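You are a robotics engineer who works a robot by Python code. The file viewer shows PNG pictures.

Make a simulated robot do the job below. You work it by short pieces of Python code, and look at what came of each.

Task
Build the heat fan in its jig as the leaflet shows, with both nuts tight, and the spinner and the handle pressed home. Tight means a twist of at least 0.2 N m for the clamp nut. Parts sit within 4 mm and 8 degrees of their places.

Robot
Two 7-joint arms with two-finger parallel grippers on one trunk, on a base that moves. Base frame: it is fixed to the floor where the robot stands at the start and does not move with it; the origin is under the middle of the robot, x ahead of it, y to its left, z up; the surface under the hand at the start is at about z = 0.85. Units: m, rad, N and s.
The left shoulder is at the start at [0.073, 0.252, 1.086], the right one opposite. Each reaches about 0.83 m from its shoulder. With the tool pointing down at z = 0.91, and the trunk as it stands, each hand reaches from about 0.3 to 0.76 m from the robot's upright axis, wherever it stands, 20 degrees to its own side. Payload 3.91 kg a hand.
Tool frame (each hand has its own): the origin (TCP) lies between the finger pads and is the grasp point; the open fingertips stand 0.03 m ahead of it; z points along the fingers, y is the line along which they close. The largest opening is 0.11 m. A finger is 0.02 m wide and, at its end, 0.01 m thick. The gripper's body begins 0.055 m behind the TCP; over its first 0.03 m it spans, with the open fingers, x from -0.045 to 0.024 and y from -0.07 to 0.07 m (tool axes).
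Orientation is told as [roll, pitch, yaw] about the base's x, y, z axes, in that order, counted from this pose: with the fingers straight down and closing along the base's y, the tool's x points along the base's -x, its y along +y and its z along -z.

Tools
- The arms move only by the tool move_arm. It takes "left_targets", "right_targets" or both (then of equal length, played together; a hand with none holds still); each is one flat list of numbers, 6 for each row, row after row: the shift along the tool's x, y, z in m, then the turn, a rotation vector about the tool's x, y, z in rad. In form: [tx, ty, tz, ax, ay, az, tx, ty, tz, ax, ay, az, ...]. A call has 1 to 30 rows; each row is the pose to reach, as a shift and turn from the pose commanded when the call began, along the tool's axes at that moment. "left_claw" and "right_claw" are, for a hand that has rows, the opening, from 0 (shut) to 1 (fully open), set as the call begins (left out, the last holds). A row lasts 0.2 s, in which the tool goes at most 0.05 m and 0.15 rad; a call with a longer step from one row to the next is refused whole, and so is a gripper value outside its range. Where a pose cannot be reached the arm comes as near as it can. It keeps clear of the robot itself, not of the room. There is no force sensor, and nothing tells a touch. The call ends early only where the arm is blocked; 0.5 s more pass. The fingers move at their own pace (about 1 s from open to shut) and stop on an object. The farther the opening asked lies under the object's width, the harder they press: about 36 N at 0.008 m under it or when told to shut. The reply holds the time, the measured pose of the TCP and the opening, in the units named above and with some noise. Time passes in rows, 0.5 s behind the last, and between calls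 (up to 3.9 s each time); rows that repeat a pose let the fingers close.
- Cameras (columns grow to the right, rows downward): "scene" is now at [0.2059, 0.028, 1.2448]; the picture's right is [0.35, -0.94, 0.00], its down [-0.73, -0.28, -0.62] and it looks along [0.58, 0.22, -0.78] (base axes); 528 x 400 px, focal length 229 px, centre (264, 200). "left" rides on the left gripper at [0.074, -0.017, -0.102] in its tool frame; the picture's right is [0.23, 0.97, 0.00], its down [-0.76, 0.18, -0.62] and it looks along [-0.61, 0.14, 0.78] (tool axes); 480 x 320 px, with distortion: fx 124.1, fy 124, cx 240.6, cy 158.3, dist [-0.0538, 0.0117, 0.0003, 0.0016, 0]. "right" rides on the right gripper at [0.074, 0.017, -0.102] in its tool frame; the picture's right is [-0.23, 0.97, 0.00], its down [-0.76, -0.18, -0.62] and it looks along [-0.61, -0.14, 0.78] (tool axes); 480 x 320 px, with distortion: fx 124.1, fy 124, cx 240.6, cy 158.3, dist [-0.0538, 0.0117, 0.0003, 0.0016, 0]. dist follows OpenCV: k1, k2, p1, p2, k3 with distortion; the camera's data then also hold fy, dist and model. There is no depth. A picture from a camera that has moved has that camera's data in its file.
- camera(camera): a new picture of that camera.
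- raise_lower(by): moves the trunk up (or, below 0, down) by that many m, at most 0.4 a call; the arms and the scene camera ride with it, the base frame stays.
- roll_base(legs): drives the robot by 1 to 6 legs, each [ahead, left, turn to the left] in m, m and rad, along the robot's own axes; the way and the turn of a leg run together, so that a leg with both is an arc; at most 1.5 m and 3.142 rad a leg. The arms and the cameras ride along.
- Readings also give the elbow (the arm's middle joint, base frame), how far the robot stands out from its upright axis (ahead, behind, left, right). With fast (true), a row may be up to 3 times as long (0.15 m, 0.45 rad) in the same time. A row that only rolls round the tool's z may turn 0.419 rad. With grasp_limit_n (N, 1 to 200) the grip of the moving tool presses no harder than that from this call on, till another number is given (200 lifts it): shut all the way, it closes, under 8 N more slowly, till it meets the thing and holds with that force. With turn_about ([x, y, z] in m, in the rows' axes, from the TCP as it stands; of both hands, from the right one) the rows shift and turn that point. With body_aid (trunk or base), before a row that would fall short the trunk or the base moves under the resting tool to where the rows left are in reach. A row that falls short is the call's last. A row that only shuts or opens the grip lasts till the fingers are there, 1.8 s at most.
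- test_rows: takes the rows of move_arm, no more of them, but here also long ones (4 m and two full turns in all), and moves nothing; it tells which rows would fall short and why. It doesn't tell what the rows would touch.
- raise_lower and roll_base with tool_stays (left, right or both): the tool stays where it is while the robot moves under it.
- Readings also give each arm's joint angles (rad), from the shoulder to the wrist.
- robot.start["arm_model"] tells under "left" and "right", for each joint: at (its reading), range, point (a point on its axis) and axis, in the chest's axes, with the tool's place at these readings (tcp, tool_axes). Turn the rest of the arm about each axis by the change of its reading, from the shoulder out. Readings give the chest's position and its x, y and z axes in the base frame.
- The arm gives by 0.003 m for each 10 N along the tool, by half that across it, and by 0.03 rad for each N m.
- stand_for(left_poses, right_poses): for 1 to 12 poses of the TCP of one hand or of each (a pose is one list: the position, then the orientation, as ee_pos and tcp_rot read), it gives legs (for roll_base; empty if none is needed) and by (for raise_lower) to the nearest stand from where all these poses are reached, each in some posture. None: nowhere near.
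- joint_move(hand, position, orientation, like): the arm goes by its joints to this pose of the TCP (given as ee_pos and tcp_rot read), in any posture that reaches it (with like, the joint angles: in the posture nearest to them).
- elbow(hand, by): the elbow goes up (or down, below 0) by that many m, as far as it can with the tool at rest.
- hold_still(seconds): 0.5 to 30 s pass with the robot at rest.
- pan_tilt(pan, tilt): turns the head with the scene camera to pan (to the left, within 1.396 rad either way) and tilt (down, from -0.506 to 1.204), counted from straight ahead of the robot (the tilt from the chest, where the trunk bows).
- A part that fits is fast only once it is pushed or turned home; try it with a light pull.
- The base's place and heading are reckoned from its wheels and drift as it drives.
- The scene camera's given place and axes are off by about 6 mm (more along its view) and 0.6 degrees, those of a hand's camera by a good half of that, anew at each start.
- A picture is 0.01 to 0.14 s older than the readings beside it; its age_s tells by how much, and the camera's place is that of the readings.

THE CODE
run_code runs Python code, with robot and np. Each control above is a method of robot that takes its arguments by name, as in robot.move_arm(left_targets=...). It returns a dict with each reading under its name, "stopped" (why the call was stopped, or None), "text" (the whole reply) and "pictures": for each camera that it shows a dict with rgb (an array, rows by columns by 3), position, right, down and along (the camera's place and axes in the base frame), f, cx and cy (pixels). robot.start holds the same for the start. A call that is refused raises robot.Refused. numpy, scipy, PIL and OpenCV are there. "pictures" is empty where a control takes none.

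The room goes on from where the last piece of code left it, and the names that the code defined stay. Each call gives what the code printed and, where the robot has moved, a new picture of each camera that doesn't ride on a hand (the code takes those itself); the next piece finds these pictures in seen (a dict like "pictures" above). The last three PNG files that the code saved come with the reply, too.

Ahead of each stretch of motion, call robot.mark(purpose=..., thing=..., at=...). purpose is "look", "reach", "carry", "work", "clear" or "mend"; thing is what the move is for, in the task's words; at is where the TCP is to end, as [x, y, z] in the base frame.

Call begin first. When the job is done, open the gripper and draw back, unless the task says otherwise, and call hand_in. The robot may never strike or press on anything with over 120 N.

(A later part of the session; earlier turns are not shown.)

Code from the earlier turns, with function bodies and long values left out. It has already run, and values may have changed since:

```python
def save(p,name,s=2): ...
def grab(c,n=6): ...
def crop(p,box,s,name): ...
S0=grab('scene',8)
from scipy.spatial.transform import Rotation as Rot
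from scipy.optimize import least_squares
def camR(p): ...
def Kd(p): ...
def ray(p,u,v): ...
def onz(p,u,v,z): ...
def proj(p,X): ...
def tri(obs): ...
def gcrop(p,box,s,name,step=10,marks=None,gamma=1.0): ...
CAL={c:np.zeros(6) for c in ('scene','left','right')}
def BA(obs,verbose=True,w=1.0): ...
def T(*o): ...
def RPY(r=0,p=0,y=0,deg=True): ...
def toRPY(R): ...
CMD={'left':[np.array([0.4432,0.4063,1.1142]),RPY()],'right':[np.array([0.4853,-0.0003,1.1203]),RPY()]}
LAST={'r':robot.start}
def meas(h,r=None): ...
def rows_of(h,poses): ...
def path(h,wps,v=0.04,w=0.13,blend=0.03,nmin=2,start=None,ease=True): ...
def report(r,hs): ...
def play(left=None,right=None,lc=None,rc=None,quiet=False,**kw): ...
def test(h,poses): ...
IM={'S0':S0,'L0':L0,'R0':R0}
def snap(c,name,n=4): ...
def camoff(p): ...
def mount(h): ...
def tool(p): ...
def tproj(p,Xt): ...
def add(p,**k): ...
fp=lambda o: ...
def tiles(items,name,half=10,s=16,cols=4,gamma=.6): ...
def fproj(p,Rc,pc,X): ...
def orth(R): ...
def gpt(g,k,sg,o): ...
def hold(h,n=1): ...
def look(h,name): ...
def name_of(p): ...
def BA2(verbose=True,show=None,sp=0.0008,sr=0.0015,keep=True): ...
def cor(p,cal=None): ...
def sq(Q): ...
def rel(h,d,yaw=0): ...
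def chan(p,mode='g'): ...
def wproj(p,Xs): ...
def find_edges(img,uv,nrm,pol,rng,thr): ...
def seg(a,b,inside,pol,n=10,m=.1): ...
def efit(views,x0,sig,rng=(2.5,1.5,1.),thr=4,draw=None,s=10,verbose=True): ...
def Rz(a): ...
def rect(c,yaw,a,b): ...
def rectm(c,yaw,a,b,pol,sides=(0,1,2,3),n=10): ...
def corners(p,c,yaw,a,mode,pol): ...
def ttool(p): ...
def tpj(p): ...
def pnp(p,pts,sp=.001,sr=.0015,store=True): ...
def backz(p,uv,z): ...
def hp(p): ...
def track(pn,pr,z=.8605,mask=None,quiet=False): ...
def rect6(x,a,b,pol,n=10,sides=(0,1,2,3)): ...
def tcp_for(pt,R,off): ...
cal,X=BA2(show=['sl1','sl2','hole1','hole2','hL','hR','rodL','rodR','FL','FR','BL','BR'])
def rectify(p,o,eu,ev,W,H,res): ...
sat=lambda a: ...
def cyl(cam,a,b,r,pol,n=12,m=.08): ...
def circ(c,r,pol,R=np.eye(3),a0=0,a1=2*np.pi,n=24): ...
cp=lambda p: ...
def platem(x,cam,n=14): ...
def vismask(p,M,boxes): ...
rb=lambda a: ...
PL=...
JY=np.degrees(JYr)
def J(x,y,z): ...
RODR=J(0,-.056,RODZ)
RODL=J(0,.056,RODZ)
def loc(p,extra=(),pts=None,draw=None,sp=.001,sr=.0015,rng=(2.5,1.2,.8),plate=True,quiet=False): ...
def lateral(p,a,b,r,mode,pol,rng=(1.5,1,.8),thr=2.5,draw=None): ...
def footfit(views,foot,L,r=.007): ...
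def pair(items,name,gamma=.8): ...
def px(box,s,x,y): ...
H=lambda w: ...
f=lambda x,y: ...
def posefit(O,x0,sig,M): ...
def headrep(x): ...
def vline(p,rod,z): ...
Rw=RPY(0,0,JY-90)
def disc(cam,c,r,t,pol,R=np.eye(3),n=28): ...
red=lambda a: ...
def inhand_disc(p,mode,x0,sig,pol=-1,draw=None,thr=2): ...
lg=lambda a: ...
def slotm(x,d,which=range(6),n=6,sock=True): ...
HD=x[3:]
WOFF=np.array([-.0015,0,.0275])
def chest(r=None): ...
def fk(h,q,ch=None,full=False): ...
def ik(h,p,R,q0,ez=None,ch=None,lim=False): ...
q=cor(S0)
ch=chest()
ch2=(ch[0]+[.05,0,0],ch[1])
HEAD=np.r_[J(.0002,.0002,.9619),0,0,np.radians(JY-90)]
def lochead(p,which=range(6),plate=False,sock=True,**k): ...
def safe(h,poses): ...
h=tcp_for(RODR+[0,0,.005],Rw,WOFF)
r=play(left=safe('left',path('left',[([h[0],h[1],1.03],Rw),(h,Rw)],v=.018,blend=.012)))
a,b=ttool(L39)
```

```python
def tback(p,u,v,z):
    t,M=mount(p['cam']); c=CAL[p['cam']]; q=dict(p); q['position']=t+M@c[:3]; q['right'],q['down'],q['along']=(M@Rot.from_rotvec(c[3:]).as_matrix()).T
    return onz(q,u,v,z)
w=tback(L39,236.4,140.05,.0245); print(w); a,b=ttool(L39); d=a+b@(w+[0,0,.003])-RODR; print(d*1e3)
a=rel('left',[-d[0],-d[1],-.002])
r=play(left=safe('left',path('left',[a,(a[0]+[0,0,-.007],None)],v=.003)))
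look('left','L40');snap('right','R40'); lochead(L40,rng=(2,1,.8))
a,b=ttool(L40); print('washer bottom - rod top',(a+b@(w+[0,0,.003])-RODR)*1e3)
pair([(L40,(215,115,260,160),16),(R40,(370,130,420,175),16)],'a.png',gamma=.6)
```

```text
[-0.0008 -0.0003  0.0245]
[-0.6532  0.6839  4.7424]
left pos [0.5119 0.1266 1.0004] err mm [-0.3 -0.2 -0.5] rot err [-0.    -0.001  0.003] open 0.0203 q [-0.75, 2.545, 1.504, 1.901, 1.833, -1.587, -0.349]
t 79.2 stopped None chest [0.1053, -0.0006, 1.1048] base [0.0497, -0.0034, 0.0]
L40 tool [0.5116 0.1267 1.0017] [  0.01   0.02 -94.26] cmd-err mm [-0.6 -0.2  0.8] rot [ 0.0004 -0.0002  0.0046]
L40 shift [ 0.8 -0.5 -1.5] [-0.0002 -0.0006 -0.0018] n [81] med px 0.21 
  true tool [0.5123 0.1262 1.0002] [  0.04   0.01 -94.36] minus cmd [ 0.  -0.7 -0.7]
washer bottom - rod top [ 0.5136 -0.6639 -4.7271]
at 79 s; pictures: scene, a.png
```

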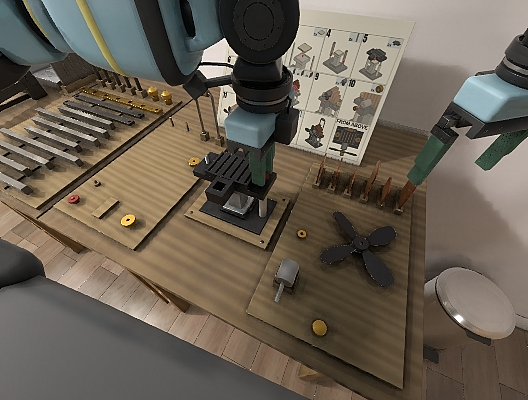

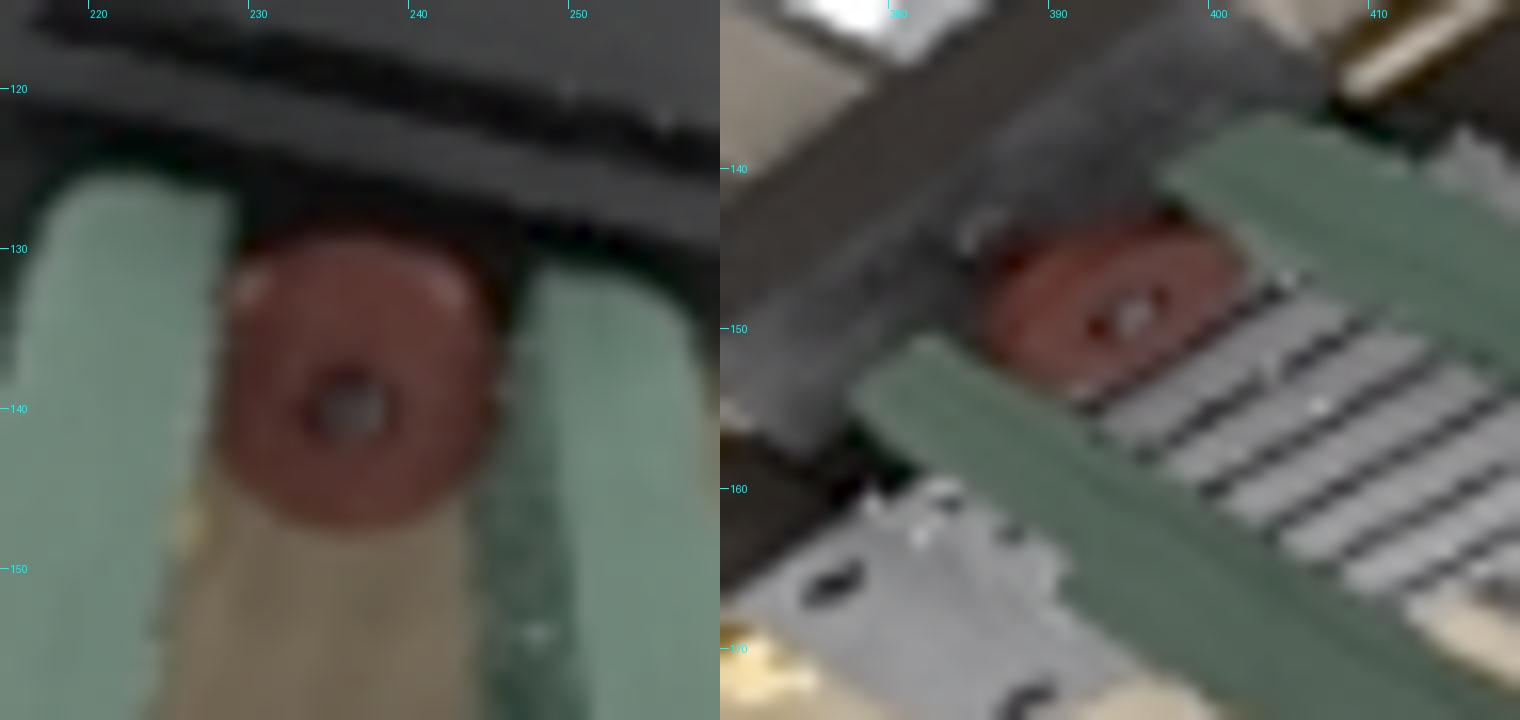

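```python
r=play(left=safe('left',path('left',[rel('left',[-.0002,.0002,-.008])],v=.004)))
robot.mark(purpose='clear',thing='red washer',at=[.512,.13,1.04])
r=play(left=hold('left'),lc=0.031,quiet=True)
look('left','L41');snap('right','R41')
c=CMD['left'][0]
pl=safe('left',path('left',[(c+[0,.003,.048],None),([.47,.36,1.03],Rw),([.4065,.5138,.945],Rw),([.4065,.5138,.9125],Rw)],blend=.025))[:-1]
pl+=path('left',[([.4065,.5138,.8955],Rw)],start=pl[-1],v=.012,ease=False)
safe('left',pl)
play(left=pl[:2],quiet=True)
robot.mark(purpose='reach',thing='red washer',at=[.4056,.5146,.895])
r=play(left=pl[2:])
look('left','L42');snap('scene','S42')
pair([(L41,(215,115,260,160),12),(L42,(215,115,260,160),12),(S42,(240,155,285,200),12)],'a.png',gamma=.6)
x=inhand_disc(L42,red,[0,0,.0245,.0106,.003],[.003,.003,.0005,.0003,.0003])
```

```text
left pos [0.513  0.127  0.9927] err mm [ 1.  -0.  -0.2] rot err [-0.    -0.001  0.003] open 0.0203 q [-0.761, 2.541, 1.492, 1.911, 1.82, -1.571, -0.346]
t 80.1 stopped None chest [0.1053, -0.0007, 1.1048] base [0.0497, -0.0034, 0.0]
L41 tool [0.5141 0.1279 0.9922] [ -0.01   0.1  -94.38] cmd-err mm [ 2.1  0.9 -0.7] rot [ 0.0018 -0.      0.0026]
left pos [0.4061 0.5144 0.8941] err mm [-0.4  0.6 -1.4] rot err [ 0.001 -0.     0.003] open 0.0316 q [-0.73, 1.428, 1.246, 2.04, 1.527, -1.583, -1.314]
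t 85.0 stopped None chest [0.1039, 0.0003, 1.1074] base [0.0497, -0.0034, 0.0]
L42 tool [0.4059 0.5141 0.8943] [ -0.06   0.08 -94.28] cmd-err mm [-0.6  0.3 -1.2] rot [0.0015 0.001  0.0042]
fit [ 0.0008 -0.0006  0.0244  0.0112  0.0026] sd [0.0003 0.0001 0.0005 0.0001 0.0004] n [28] rms px 0.35
at 85 s; pictures: scene, a.png
```

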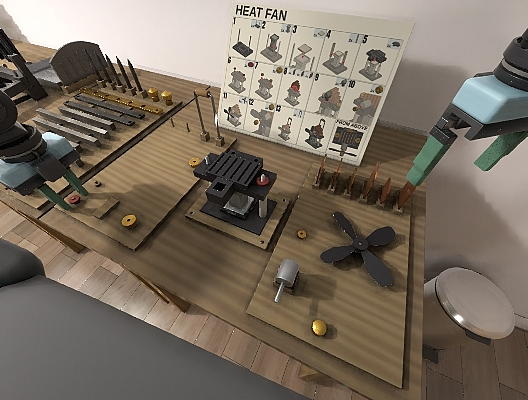

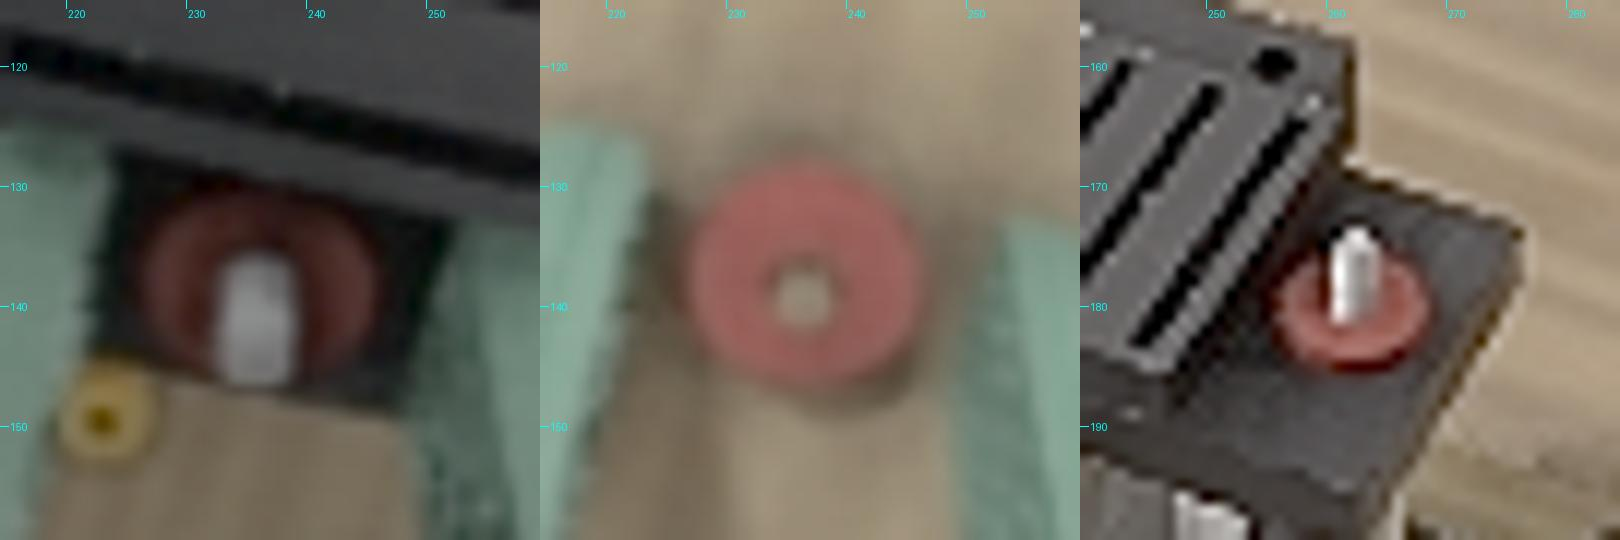

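```python
r=play(left=hold('left'),lc=0.0,grasp_limit_n=18)
WOFF=np.array([.0008,0,.027])
h=tcp_for(RODL+[0,0,.005],Rw,WOFF); c=CMD['left'][0]
pl=path('left',[(c+[0,0,.02],None)],v=.012)[:-1]
pl+=path('left',[(c+[0,0,.05],None),([.48,.34,1.04],Rw),([h[0],h[1],1.04],Rw),(h,Rw)],start=pl[-1],blend=.025)
robot.mark(purpose='carry',thing='red washer',at=(h-[0,0,.018]).tolist())
r=play(left=safe('left',pl))
look('left','L43');snap('scene','S43');snap('right','R43'); lochead(L43,which=range(1,6),rng=(2,1,.8)); loc(S43)
gcrop(L43,(175,95,305,185),12,'a.png',gamma=.6,marks=wproj(L43,np.vstack([RODL,slotm(HEAD,HD)[:,:3]])))
```

```text
left pos [0.406  0.5143 0.8942] err mm [-0.5  0.5 -1.3] rot err [ 0.001 -0.     0.003] open 0.0202 q [-0.728, 1.426, 1.246, 2.042, 1.527, -1.585, -1.314]
t 86.0 stopped None chest [0.1039, 0.0003, 1.1073] base [0.0497, -0.0034, 0.0]
left pos [0.5201 0.2376 1.0081] err mm [-0.1  0.7 -1.3] rot err [-0.001  0.     0.003] open 0.0202 q [-0.744, 2.258, 1.51, 1.943, 1.813, -1.662, -0.581]
t 89.4 stopped None chest [0.1044, -0.0011, 1.1062] base [0.0497, -0.0034, 0.0]
L43 tool [0.519  0.2372 1.0101] [  0.03   0.01 -94.33] cmd-err mm [-1.2  0.4  0.7] rot [ 0.0002 -0.0005  0.0034]
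L43 shift [-0.8 -0.5 -1.2] [0.0001 0.001  0.0008] n [39] med px 0.14 
  true tool [0.5182 0.2368 1.0089] [ -0.03   0.01 -94.29] minus cmd [-2.  -0.1 -0.5]
S43 shift [0.1 0.1 0.3] [ 0.0004 -0.0003 -0.0006] n [60] med px 0.07
at 89 s; pictures: scene, a.png
```

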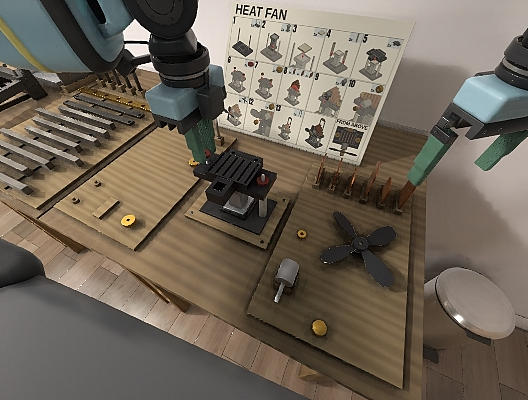

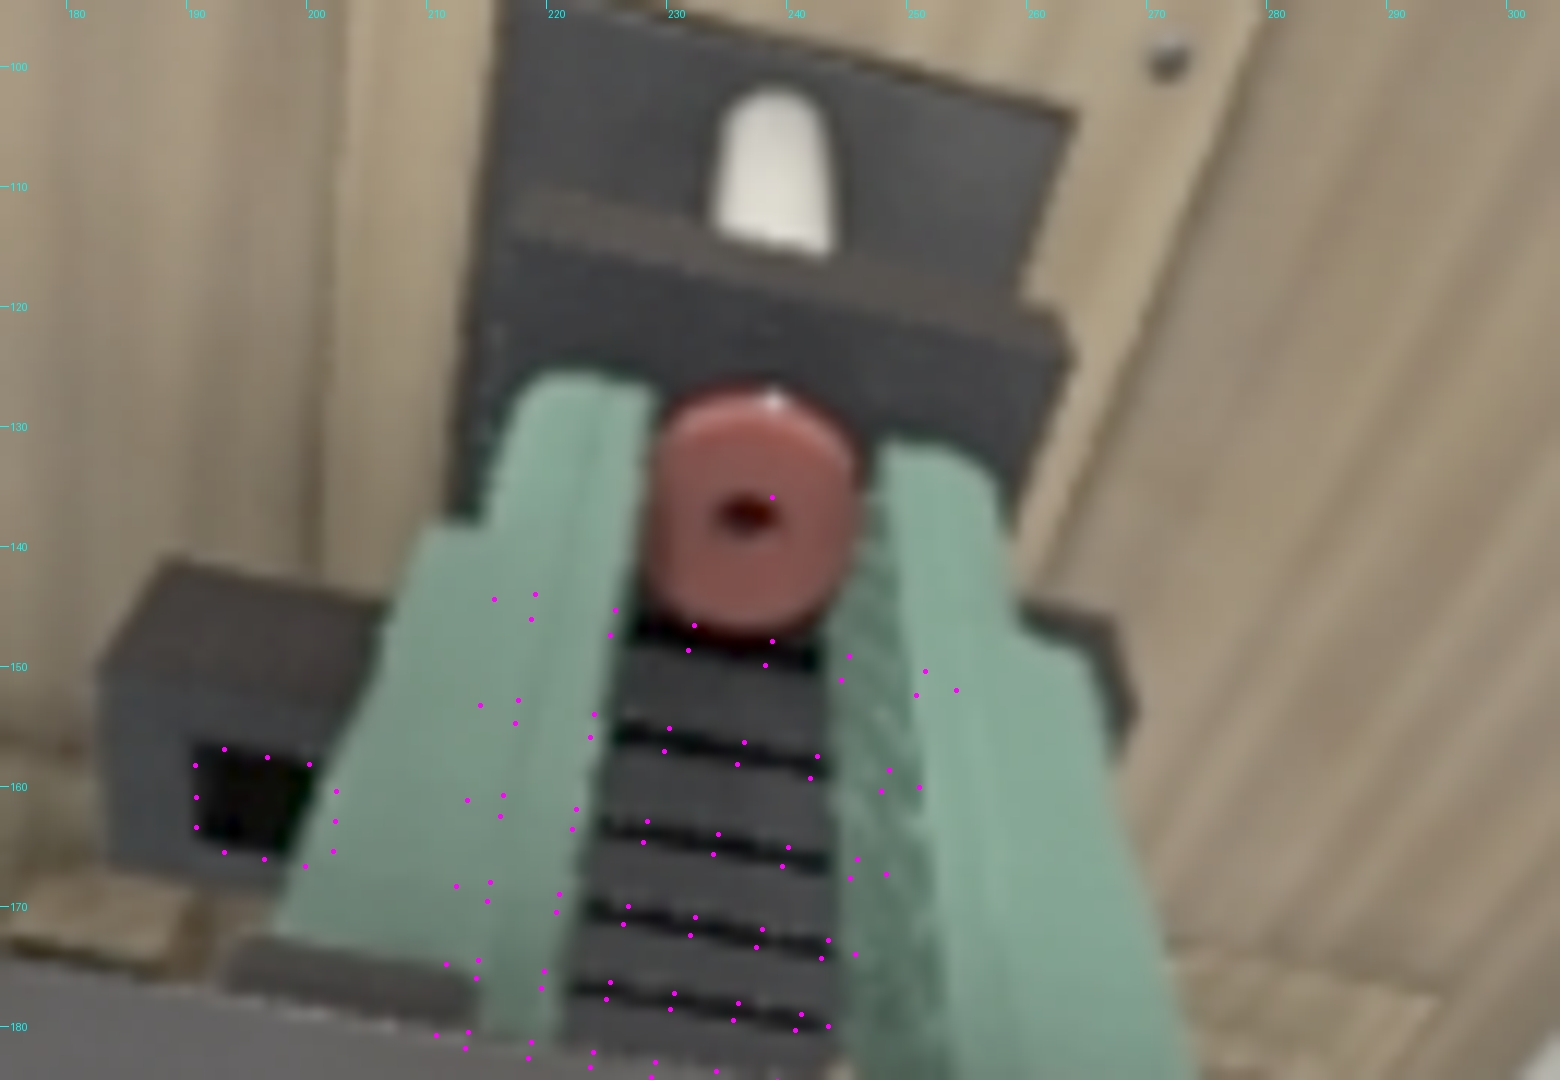

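```python
def hitbox(c,Xs,o,R,lo,hi,pad=.0015):
    c=R.T@(c-o); d=(Xs-o)@R-c; lo=np.array(lo)-pad;hi=np.array(hi)+pad
    with np.errstate(divide='ignore',invalid='ignore'): t1=(lo-c)/d;t2=(hi-c)/d
    tn=np.minimum(t1,t2).max(1);tf=np.maximum(t1,t2).min(1)
    return (tn<tf)&(tf>0)&(tn<1-.006/np.linalg.norm(d,axis=1))
HB=[([-.0695,-.029,-.015],[.0695,.029,0]),([-.041,-.029,0],[.041,.029,.0107]),([-.0155,-.067,-.015],[.0155,-.029,.0107]),([-.033,.029,-.015],[.033,.048,.007])]
OCC=[] # extra (origin,R,lo,hi) boxes in the world
def visible(p,Xs,head=True,held=()):
    c=cp(p); v=np.ones(len(Xs),bool); Rh_=Rz(HEAD[5])
    if head:
        for lo,hi in HB: v&=~hitbox(c,Xs,HEAD[:3],Rh_,lo,hi)
        for lo,hi in (([-.03,-.03,-.1],[.03,.03,-.015]),([-.063,-.007,-.1],[-.049,.007,-.015]),([.049,-.007,-.1],[.063,.007,-.015])): v&=~hitbox(c,Xs,HEAD[:3],Rh_,lo,hi)
    for o,R,lo,hi in OCC: v&=~hitbox(c,Xs,o,R,lo,hi)
    for h_ in ('left','right'):
        a,b=tool(p) if p['cam']==h_ else p['cmd'][h_]; o=p['read'][h_+'_opening']/2
        for lo,hi in [([-.012,o,-.06],[.012,o+.017,.03]),([-.012,-o-.017,-.06],[.012,-o,.03]),([-.045,-.07,-.2],[.024,.07,-.055])]+(list(held) if h_==ACT[0] else []): v&=~hitbox(c,Xs,a,b,lo,hi)
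    return v
ACT=['left']
def locall(p,held=(),slots=True,which=range(6),sock=True,extra=(),**k):
    M=platem(PL,cp(p),24); ex=[(rb,M[visible(p,M[:,:3],held=held)])]
    if slots:
        M=slotm(HEAD,HD,which,sock=sock); v=visible(p,M[:,:3],head=False,held=held); ex.append((lg,M[v]))
    ex=[e for e in ex+list(extra) if len(e[1])]
    k.setdefault('rng',(2,1,.8)); loc(p,ex,plate=False,**k); return np.vstack([e[1][:,:3] for e in ex])
WB=[([-.012,-.011,.023],[.013,.011,.028])]
for p in (L39,L40): locall(p,WB)
M=locall(L43,WB)
w=tback(L43,236.7,137.6,.0240); print(w); a,b=ttool(L43); d=a+b@(w+[0,0,.003])-RODL; print(d*1e3)
gcrop(L43,(175,85,305,185),11,'a.png',gamma=.6,marks=wproj(L43,np.vstack([RODL,M])))
```

```text
L39 shift [ 0.6 -1.4 -0.8] [-0.0004 -0.0004 -0.0001] n [83] med px 0.19 
  true tool [0.5111 0.1274 1.0096] [ -0.07   0.13 -94.42] minus cmd [-0.4 -0.1 -0.3]
L40 shift [ 0.8 -0.5 -1.6] [-0.0002 -0.0003 -0.0011] n [81] med px 0.20 
  true tool [0.5124 0.1261 1.0001] [  0.03   0.01 -94.32] minus cmd [ 0.1 -0.7 -0.8]
L43 shift [-0.7 -1.3 -2.7] [-0.0024 -0.0006 -0.0003] n [37, 21] med px 0.09 
  true tool [0.5184 0.2357 1.0076] [  0.07  -0.12 -94.35] minus cmd [-1.8 -1.2 -1.8]
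[ 0.0025 -0.0006  0.024 ]
[-2.32    0.5356  3.2188]
at 89 s; pictures: a.png
```

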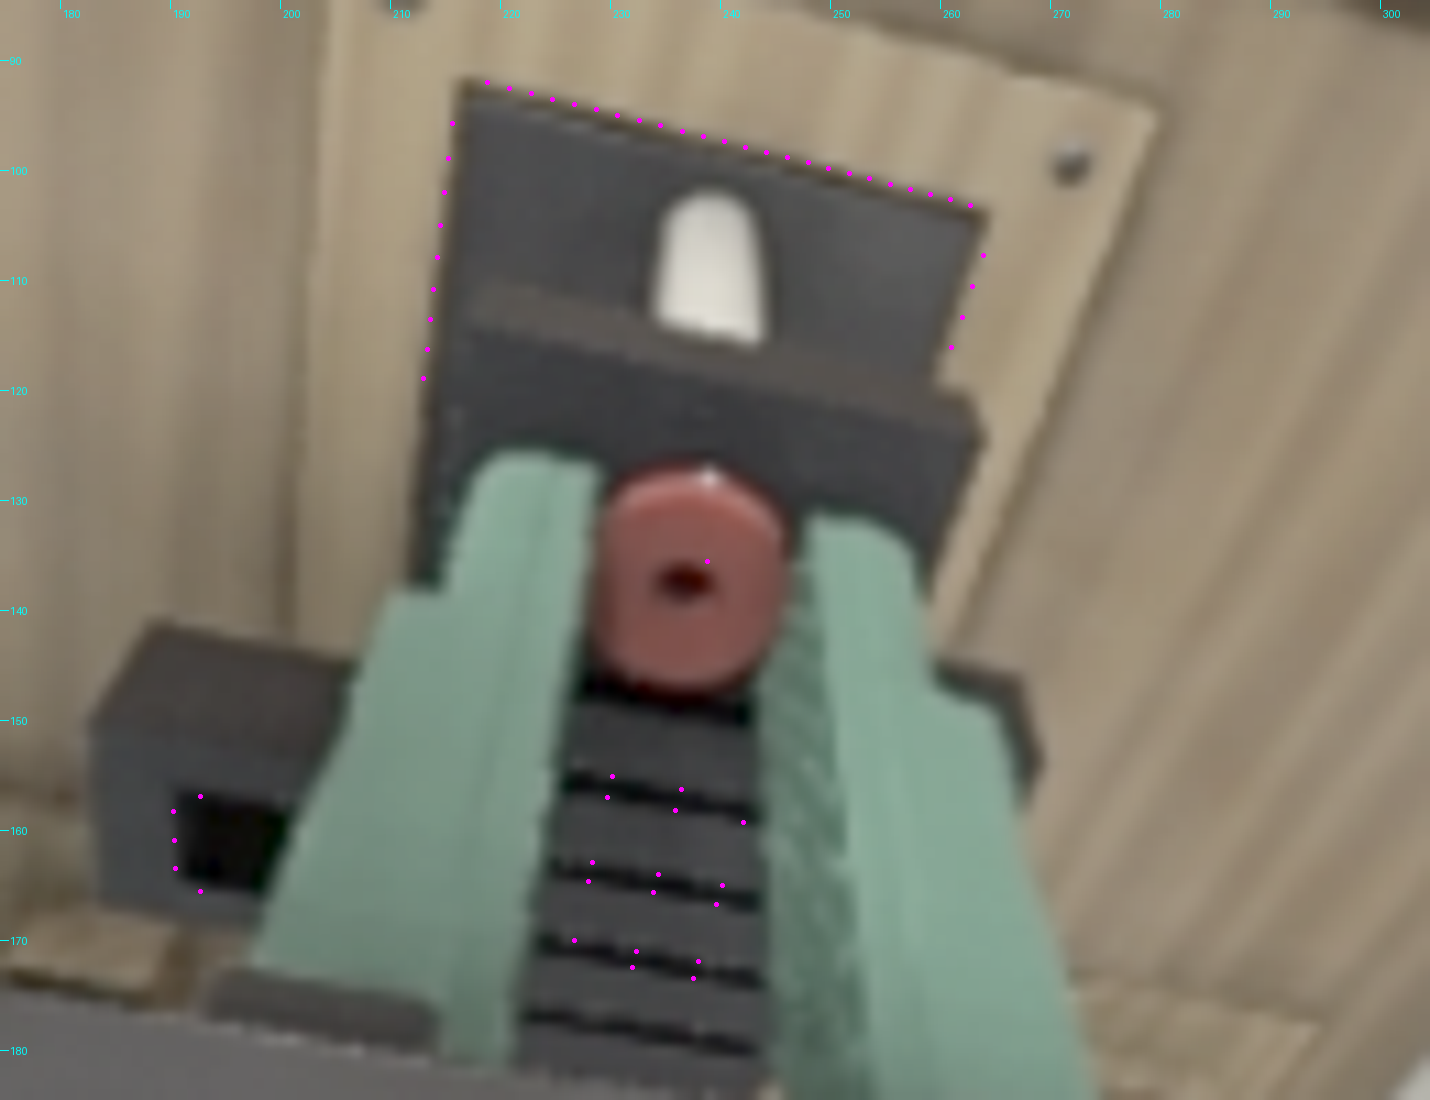

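```python
w=np.array([.0009,-.0003,.024])
r=play(left=safe('left',path('left',[rel('left',[.0015,.0003,-.002])],v=.002)))
look('left','L44'); locall(L44,WB); a,b=ttool(L44); d=a+b@(w+[0,0,.003])-RODL; print(d*1e3)
gcrop(L44,(215,115,260,160),18,'a.png',gamma=.6,marks=wproj(L44,RODL))
```

```text
left pos [0.5217 0.2374 1.0066] err mm [-0.   0.2 -0.8] rot err [0.    0.    0.006] open 0.0202 q [-0.745, 2.262, 1.506, 1.934, 1.81, -1.658, -0.588]
t 90.2 stopped None chest [0.1044, -0.0011, 1.1062] base [0.0497, -0.0034, 0.0]
L44 tool [0.5209 0.2382 1.0079] [ -0.02   0.07 -94.33] cmd-err mm [-0.8  1.   0.5] rot [0.0013 0.0002 0.0034]
L44 shift [ 0.3 -2.6 -2.2] [-0.0016  0.0001  0.0002] n [38, 23] med px 0.08 
  true tool [0.5212 0.2354 1.0058] [ -0.02  -0.02 -94.32] minus cmd [-0.5 -1.8 -1.6]
[ 0.6897 -1.3867  1.3886]
at 90 s; pictures: scene, a.png
```

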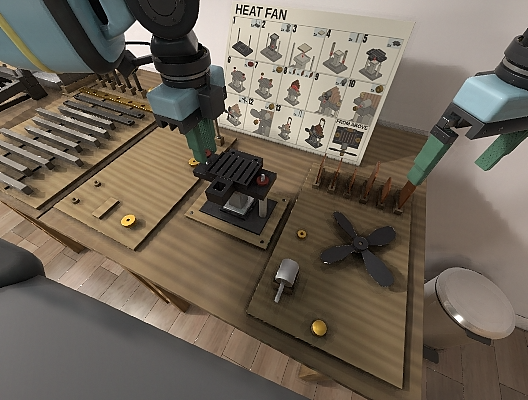

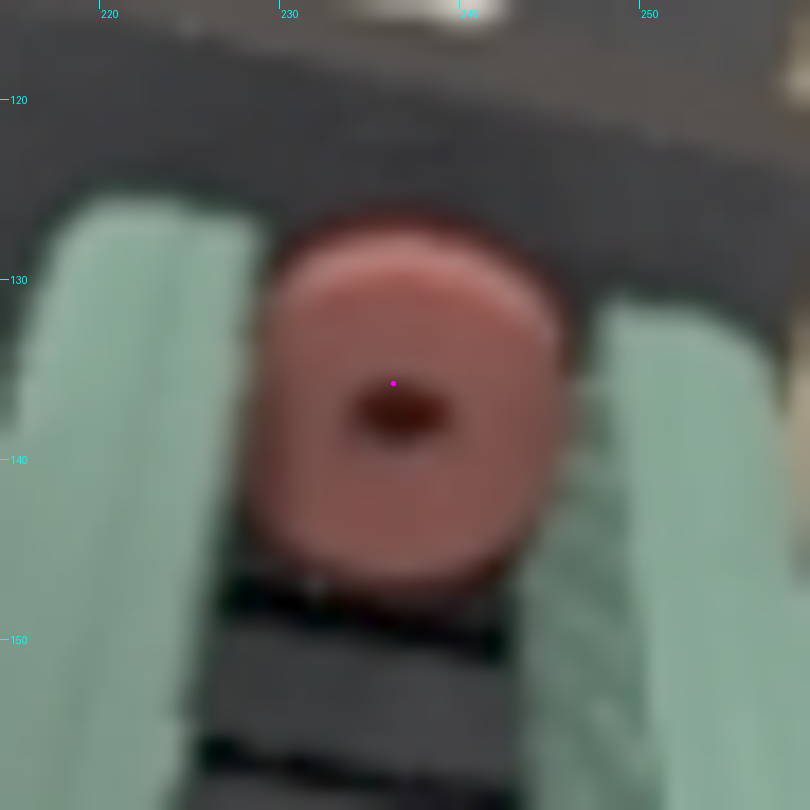

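```python
def loc(p,extra=(),pts=None,draw=None,sp=.0006,sr=.0012,rng=(2.5,1.2,.8),plate=True,quiet=False,se=.7):
    R=orth(camR(p)); c0=cp(p); e0=np.zeros(6)
    if p['cam']!='scene':
        a,b=tool(p); m,_=meas(p['cam'],p['read'])
        if np.linalg.norm(m-a)<.005: e0[:3]=R.T@(m-a)/2
    def pj(e,Xs):
        c=CAL[p['cam']]+e; return fproj(p,R@Rot.from_rotvec(c[3:]).as_matrix(),np.array(p['position'])+R@c[:3],np.atleast_2d(Xs))
    Ms=([(rb,platem(PL,c0,20))] if plate else [])+list(extra); imgs=[chan(p,m) for m,M in Ms]; e=e0.copy(); sig=np.r_[[sp]*3,[sr]*3]
    if pts: Xp=np.array([X[k] for k in pts]); up=np.array(list(pts.values()))
    for rg in rng:
        ms=[]
        for (m,M),img in zip(Ms,imgs):
            uv=pj(e,M[:,:3]); tg=pj(e,M[:,3:6])-uv; tg/=np.linalg.norm(tg,axis=1)[:,None]; n=np.c_[-tg[:,1],tg[:,0]]; n*=np.sign(((uv-pj(e,M[:,6:9]))*n).sum(1))[:,None]
            q,ok=find_edges(img,uv,n,M[:,9],rg,5); ms.append((M[ok,:3],q[ok],n[ok]))
        def rho(d,k): return np.sign(d)*k*np.sqrt(np.log1p((d/k)**2))
        def f(e): return np.concatenate([rho(((pj(e,A)-q)*n).sum(1),.5 if rg<1.5 else 1.)/se for A,q,n in ms if len(A)]+([(pj(e,Xp)-up).ravel()/.25] if pts else [])+[(e-e0)/sig])
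        s=least_squares(f,e,x_scale=sig); e=s.x
    p['e']=e
    if not quiet:
        print(name_of(p),'shift',np.round(R@e[:3]*1e3,1),np.round(R@e[3:],4),'n',[len(m[0]) for m in ms],'med px %.2f'%(se*np.median(np.abs(s.fun[:-6]))),np.round(pj(e,Xp)-up,1).tolist() if pts else '')
        if p['cam']!='scene': a,b=ttool(p); print('  true tool',a,np.round(np.degrees(toRPY(b)),2),'minus cmd',np.round((a-p['cmd'][p['cam']][0])*1e3,1))
for p in (L38,L39,L40,L41): locall(p,WB)
for p in (L43,L44):
    locall(p,WB); a,b=ttool(p); d=a+b@(w+[0,0,.003])-RODL; print(d*1e3)
```

```text
L38 shift [ 0.3 -0.8 -0.4] [-0.0006 -0.0005 -0.0002] n [15, 76] med px 0.14 
  true tool [0.51   0.1477 1.0404] [  0.01   0.08 -94.31] minus cmd [-0.3 -0.7 -0.4]
L39 shift [ 0.6 -1.4 -0.4] [-0.0003  0.0001 -0.    ] n [83] med px 0.20 
  true tool [0.5111 0.1275 1.01  ] [ -0.1    0.13 -94.41] minus cmd [-0.4 -0.   0.1]
L40 shift [ 0.5 -0.5 -1.2] [-0.0002 -0.0002 -0.0002] n [81] med px 0.19 
  true tool [0.5121 0.1262 1.0005] [  0.02   0.01 -94.27] minus cmd [-0.1 -0.6 -0.4]
L41 shift [-1.6 -0.8 -0.3] [-0.0002  0.0007 -0.0001] n [83] med px 0.20 
  true tool [0.5125 0.1271 0.9919] [ -0.04   0.08 -94.38] minus cmd [ 0.4  0.  -1. ]
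L43 shift [-0.  -0.8 -1.4] [-0.0012  0.0005 -0.0002] n [37, 21] med px 0.27 
  true tool [0.5189 0.2363 1.0088] [  0.01  -0.06 -94.34] minus cmd [-1.3 -0.6 -0.6]
[-1.568  -0.5014  4.3705]
L44 shift [ 0.5 -1.8 -1. ] [-0.0015 -0.      0.0001] n [37, 22] med px 0.27 
  true tool [0.5214 0.2362 1.007 ] [ -0.01  -0.01 -94.33] minus cmd [-0.3 -1.  -0.4]
[ 0.9001 -0.538   2.6193]
at 90 s; pictures: none, as the robot has not moved
```

```python
a=rel('left',[-.0007,.0004,-.001])
r=play(left=safe('left',path('left',[a,(a[0]+[0,0,-.0055],None)],v=.003)))
look('left','L45'); locall(L45,WB); a,b=ttool(L45); d=a+b@(w+[0,0,.003])-RODL; print(d*1e3)
gcrop(L45,(215,115,260,160),18,'a.png',gamma=.6,marks=wproj(L45,RODL))
```

```text
left pos [0.5203 0.2366 0.9997] err mm [-0.7 -1.  -1.2] rot err [-0.001  0.001  0.001] open 0.0202 q [-0.754, 2.258, 1.496, 1.943, 1.799, -1.642, -0.585]
t 91.5 stopped None chest [0.1044, -0.0014, 1.1062] base [0.0497, -0.0035, 0.0]
L45 tool [0.5219 0.2372 1.0021] [ -0.08  -0.08 -94.37] cmd-err mm [ 0.8 -0.4  1.2] rot [-0.0012  0.0015  0.0027]
L45 shift [-0.8 -1.3 -1.5] [-0.0013 -0.0001 -0.0001] n [34, 17] med px 0.28 
  true tool [0.521  0.2357 1.0006] [ -0.07  -0.15 -94.37] minus cmd [ 0.  -1.8 -0.3]
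[ 0.5056 -1.0916 -3.7591]
at 91 s; pictures: scene, a.png
```

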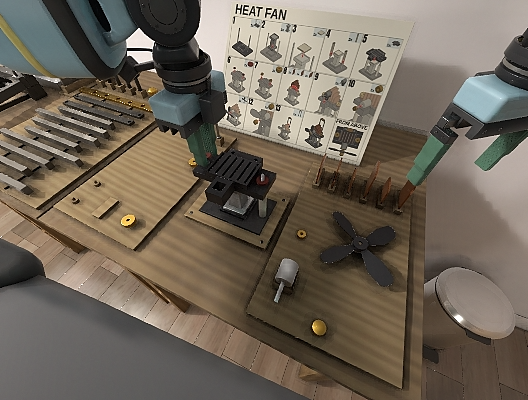

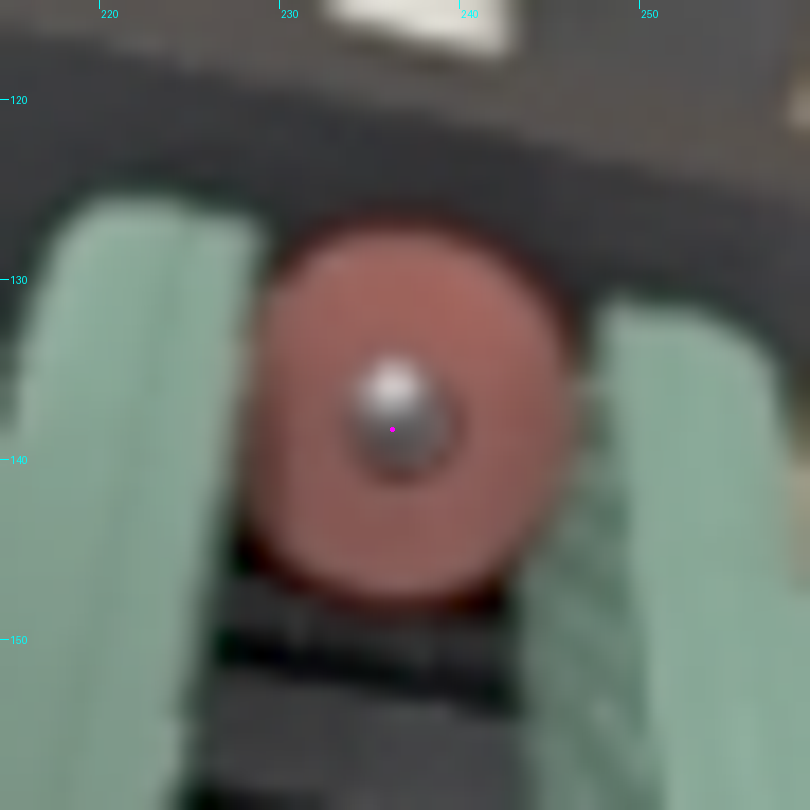

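```python
import inspect
print(CMD['left'][0], toRPY(CMD['left'][1]), CMD['right'][0], toRPY(CMD['right'][1]))
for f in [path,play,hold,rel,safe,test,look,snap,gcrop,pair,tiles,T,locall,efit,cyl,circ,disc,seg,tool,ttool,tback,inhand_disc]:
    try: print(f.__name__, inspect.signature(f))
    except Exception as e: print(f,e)
print(LAST['r']['text'])
```

```text
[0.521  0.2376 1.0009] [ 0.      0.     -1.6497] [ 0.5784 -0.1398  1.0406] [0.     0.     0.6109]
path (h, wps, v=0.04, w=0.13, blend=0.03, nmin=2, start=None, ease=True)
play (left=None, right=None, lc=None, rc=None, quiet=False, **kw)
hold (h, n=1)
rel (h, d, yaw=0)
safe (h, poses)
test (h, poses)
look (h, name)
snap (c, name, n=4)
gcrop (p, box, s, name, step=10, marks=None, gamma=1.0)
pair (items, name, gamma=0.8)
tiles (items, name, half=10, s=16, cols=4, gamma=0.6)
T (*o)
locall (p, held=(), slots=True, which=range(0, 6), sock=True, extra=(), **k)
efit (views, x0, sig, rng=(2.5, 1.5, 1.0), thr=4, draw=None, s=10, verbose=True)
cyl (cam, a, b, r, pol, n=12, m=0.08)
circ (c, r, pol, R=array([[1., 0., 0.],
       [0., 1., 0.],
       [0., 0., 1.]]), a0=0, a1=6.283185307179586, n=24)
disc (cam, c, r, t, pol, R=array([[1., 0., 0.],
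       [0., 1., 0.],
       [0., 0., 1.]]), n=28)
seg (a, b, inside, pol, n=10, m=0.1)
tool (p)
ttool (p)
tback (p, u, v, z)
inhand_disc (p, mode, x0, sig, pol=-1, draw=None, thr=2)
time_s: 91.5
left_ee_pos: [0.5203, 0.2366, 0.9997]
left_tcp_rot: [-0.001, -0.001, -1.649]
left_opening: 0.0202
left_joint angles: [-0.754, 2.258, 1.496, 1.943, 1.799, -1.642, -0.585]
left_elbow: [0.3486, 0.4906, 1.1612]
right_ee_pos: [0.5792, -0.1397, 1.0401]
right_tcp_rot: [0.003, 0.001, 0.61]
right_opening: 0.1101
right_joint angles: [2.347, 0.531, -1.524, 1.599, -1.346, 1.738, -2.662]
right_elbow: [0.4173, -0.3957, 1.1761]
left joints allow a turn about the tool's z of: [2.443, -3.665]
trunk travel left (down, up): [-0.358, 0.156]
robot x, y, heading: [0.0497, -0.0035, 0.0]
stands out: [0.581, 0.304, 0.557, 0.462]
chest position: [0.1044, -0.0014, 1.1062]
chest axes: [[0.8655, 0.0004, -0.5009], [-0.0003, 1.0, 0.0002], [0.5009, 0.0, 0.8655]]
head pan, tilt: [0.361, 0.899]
at 91 s; pictures: none, as the robot has not moved
```

```python
look('left','L46'); snap('scene','S46'); look('right','R46')
save(L46,'a.png',2); save(R46,'b.png',2); save(S46,'c.png',2)
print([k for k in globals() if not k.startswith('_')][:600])
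```

```text
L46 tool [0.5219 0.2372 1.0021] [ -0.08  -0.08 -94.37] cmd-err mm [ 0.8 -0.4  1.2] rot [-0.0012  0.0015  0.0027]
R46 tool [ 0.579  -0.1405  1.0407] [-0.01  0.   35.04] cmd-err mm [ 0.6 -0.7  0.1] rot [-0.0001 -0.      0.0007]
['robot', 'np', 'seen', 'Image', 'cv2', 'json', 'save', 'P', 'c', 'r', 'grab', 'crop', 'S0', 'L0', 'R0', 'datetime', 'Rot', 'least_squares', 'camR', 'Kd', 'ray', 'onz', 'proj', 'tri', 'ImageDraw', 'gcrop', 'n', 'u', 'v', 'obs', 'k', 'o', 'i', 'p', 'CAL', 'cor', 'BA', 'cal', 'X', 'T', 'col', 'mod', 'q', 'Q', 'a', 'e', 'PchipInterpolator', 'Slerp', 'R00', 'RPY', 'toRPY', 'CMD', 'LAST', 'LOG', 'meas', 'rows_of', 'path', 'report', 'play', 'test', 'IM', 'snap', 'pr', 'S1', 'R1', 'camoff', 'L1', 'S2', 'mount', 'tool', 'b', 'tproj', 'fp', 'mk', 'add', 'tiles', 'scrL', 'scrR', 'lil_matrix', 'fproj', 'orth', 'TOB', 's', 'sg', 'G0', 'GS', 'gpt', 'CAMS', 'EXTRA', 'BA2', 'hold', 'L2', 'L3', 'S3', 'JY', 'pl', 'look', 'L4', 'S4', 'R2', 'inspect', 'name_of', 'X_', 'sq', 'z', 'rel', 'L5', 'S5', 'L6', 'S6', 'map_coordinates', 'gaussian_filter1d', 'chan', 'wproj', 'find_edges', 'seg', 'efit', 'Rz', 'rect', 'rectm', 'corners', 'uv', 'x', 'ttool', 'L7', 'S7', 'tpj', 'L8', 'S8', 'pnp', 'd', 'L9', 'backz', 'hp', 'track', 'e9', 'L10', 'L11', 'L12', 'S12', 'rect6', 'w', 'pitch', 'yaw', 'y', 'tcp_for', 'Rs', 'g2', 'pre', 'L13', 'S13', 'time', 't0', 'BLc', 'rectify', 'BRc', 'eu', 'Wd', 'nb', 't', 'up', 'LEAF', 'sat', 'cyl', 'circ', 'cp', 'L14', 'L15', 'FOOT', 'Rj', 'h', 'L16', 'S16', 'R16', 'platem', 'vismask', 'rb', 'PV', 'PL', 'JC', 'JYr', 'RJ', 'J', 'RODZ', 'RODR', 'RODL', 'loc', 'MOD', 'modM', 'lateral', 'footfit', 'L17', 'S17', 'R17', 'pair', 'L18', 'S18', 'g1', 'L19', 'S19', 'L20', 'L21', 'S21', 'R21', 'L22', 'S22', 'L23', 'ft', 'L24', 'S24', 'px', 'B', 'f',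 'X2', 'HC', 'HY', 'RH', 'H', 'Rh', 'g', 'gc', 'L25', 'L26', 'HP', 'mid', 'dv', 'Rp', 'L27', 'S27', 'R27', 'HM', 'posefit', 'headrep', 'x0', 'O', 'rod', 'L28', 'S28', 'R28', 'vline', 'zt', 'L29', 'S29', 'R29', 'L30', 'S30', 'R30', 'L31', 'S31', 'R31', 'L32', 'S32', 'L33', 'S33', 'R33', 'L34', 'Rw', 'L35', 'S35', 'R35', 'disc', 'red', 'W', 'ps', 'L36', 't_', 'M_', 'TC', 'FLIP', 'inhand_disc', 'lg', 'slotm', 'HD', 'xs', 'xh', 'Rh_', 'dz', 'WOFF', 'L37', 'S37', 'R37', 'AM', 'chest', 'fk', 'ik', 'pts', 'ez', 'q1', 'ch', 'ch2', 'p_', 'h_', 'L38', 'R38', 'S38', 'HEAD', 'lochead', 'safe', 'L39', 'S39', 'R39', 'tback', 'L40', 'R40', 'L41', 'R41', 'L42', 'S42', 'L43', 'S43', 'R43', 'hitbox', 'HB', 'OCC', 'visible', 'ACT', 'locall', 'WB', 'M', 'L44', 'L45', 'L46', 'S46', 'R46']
at 91 s; pictures: a.png, b.png, c.png
```

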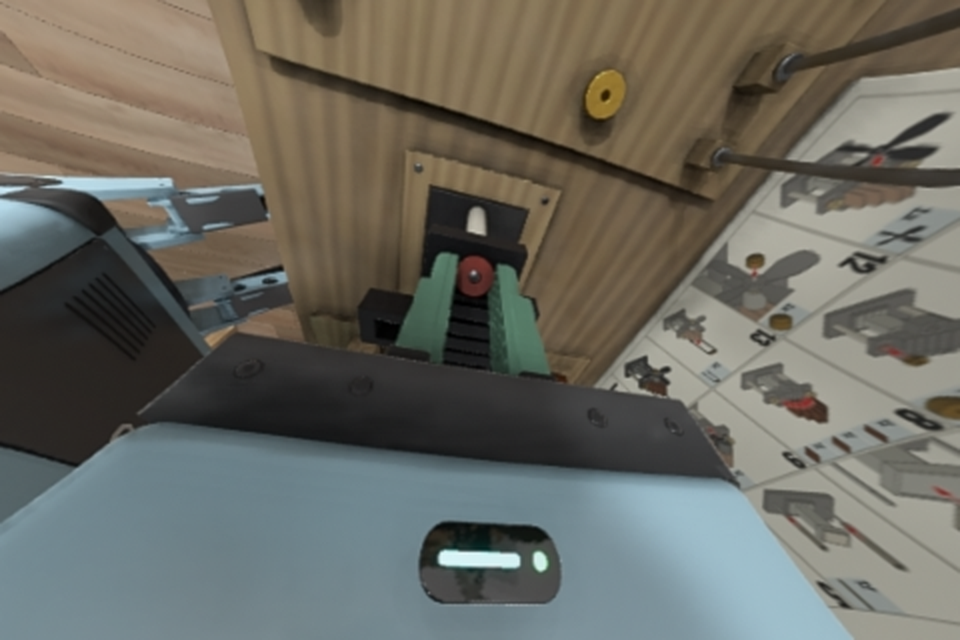

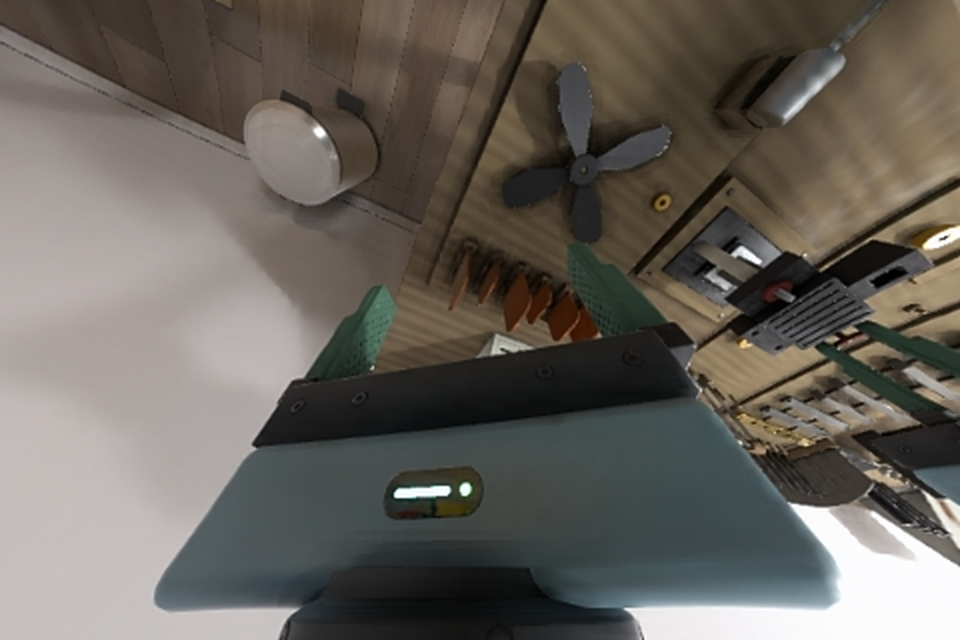

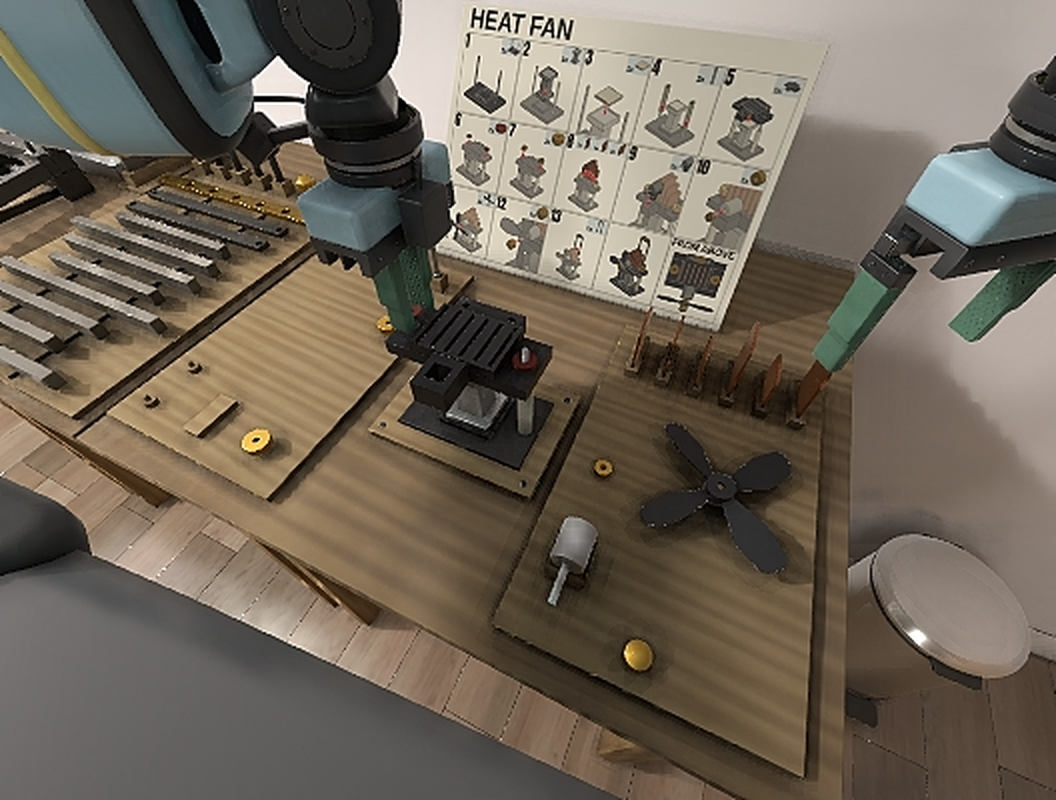

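```python
robot.mark(purpose='carry',thing='washer',at=[0.521,0.2376,0.9937])
play(left=path('left',[(CMD['left'][0]+[0,0,-0.0072],None)],v=0.004))
look('left','L47'); look('right','R47'); snap('scene','S47')
n1=np.array([0.4008,0.3653,0.874]); n2=np.array([0.5945,0.3339,0.8744])
it=[]
for nm in ['L47','S47','R47','S0','L0','L37','L35','L42','L43','L13','L4']:
    p=IM.get(nm,globals().get(nm))
    for n_ in (n1,n2):
        try:
            u,v=np.ravel(wproj(p,n_))[:2]
        except Exception as e: print(nm,e); continue
        if 15<u<p['rgb'].shape[1]-15 and 15<v<p['rgb'].shape[0]-15:
            it.append((p,u,v)); print(nm,n_,round(u,1),round(v,1))
tiles(it,'a.png',half=20,s=6,cols=5)
pair([(L47,(205,105,275,175),8)],'b.png')
```

```text
left pos [0.5213 0.2363 0.994 ] err mm [ 0.3 -1.3  0.3] rot err [-0.003  0.     0.001] open 0.0202 q [-0.763, 2.257, 1.487, 1.951, 1.789, -1.628, -0.583]
t 92.4 stopped None chest [0.1044, -0.0015, 1.1062] base [0.0497, -0.0034, 0.0]
L47 tool [0.5206 0.2364 0.9969] [  0.06  -0.1  -94.34] cmd-err mm [-0.4 -1.1  3.2] rot [-0.0019 -0.0009  0.0032]
R47 tool [ 0.5792 -0.1405  1.0409] [-0.01 -0.01 35.05] cmd-err mm [ 0.8 -0.7  0.3] rot [ 0.     -0.0003  0.0008]
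L47 [0.5945 0.3339 0.8744] 303.2 48.1
S47 [0.4008 0.3653 0.874 ] 128.3 219.4
S47 [0.5945 0.3339 0.8744] 194.1 160.7
R47 [0.5945 0.3339 0.8744] 373.7 170.0
S0 [0.4008 0.3653 0.874 ] 141.5 198.8
S0 [0.5945 0.3339 0.8744] 202.7 145.8
L0 [0.4008 0.3653 0.874 ] 225.4 71.7
L0 [0.5945 0.3339 0.8744] 205.6 141.0
L35 [0.4008 0.3653 0.874 ] 197.8 192.9
L35 [0.5945 0.3339 0.8744] 285.3 209.1
L42 [0.4008 0.3653 0.874 ] 222.8 211.0
L42 [0.5945 0.3339 0.8744] 311.7 224.8
L43 [0.5945 0.3339 0.8744] 301.0 49.0
L4 [0.4008 0.3653 0.874 ] 405.6 48.2
L4 [0.5945 0.3339 0.8744] 304.9 166.8
at 92 s; pictures: scene, a.png, b.png
```

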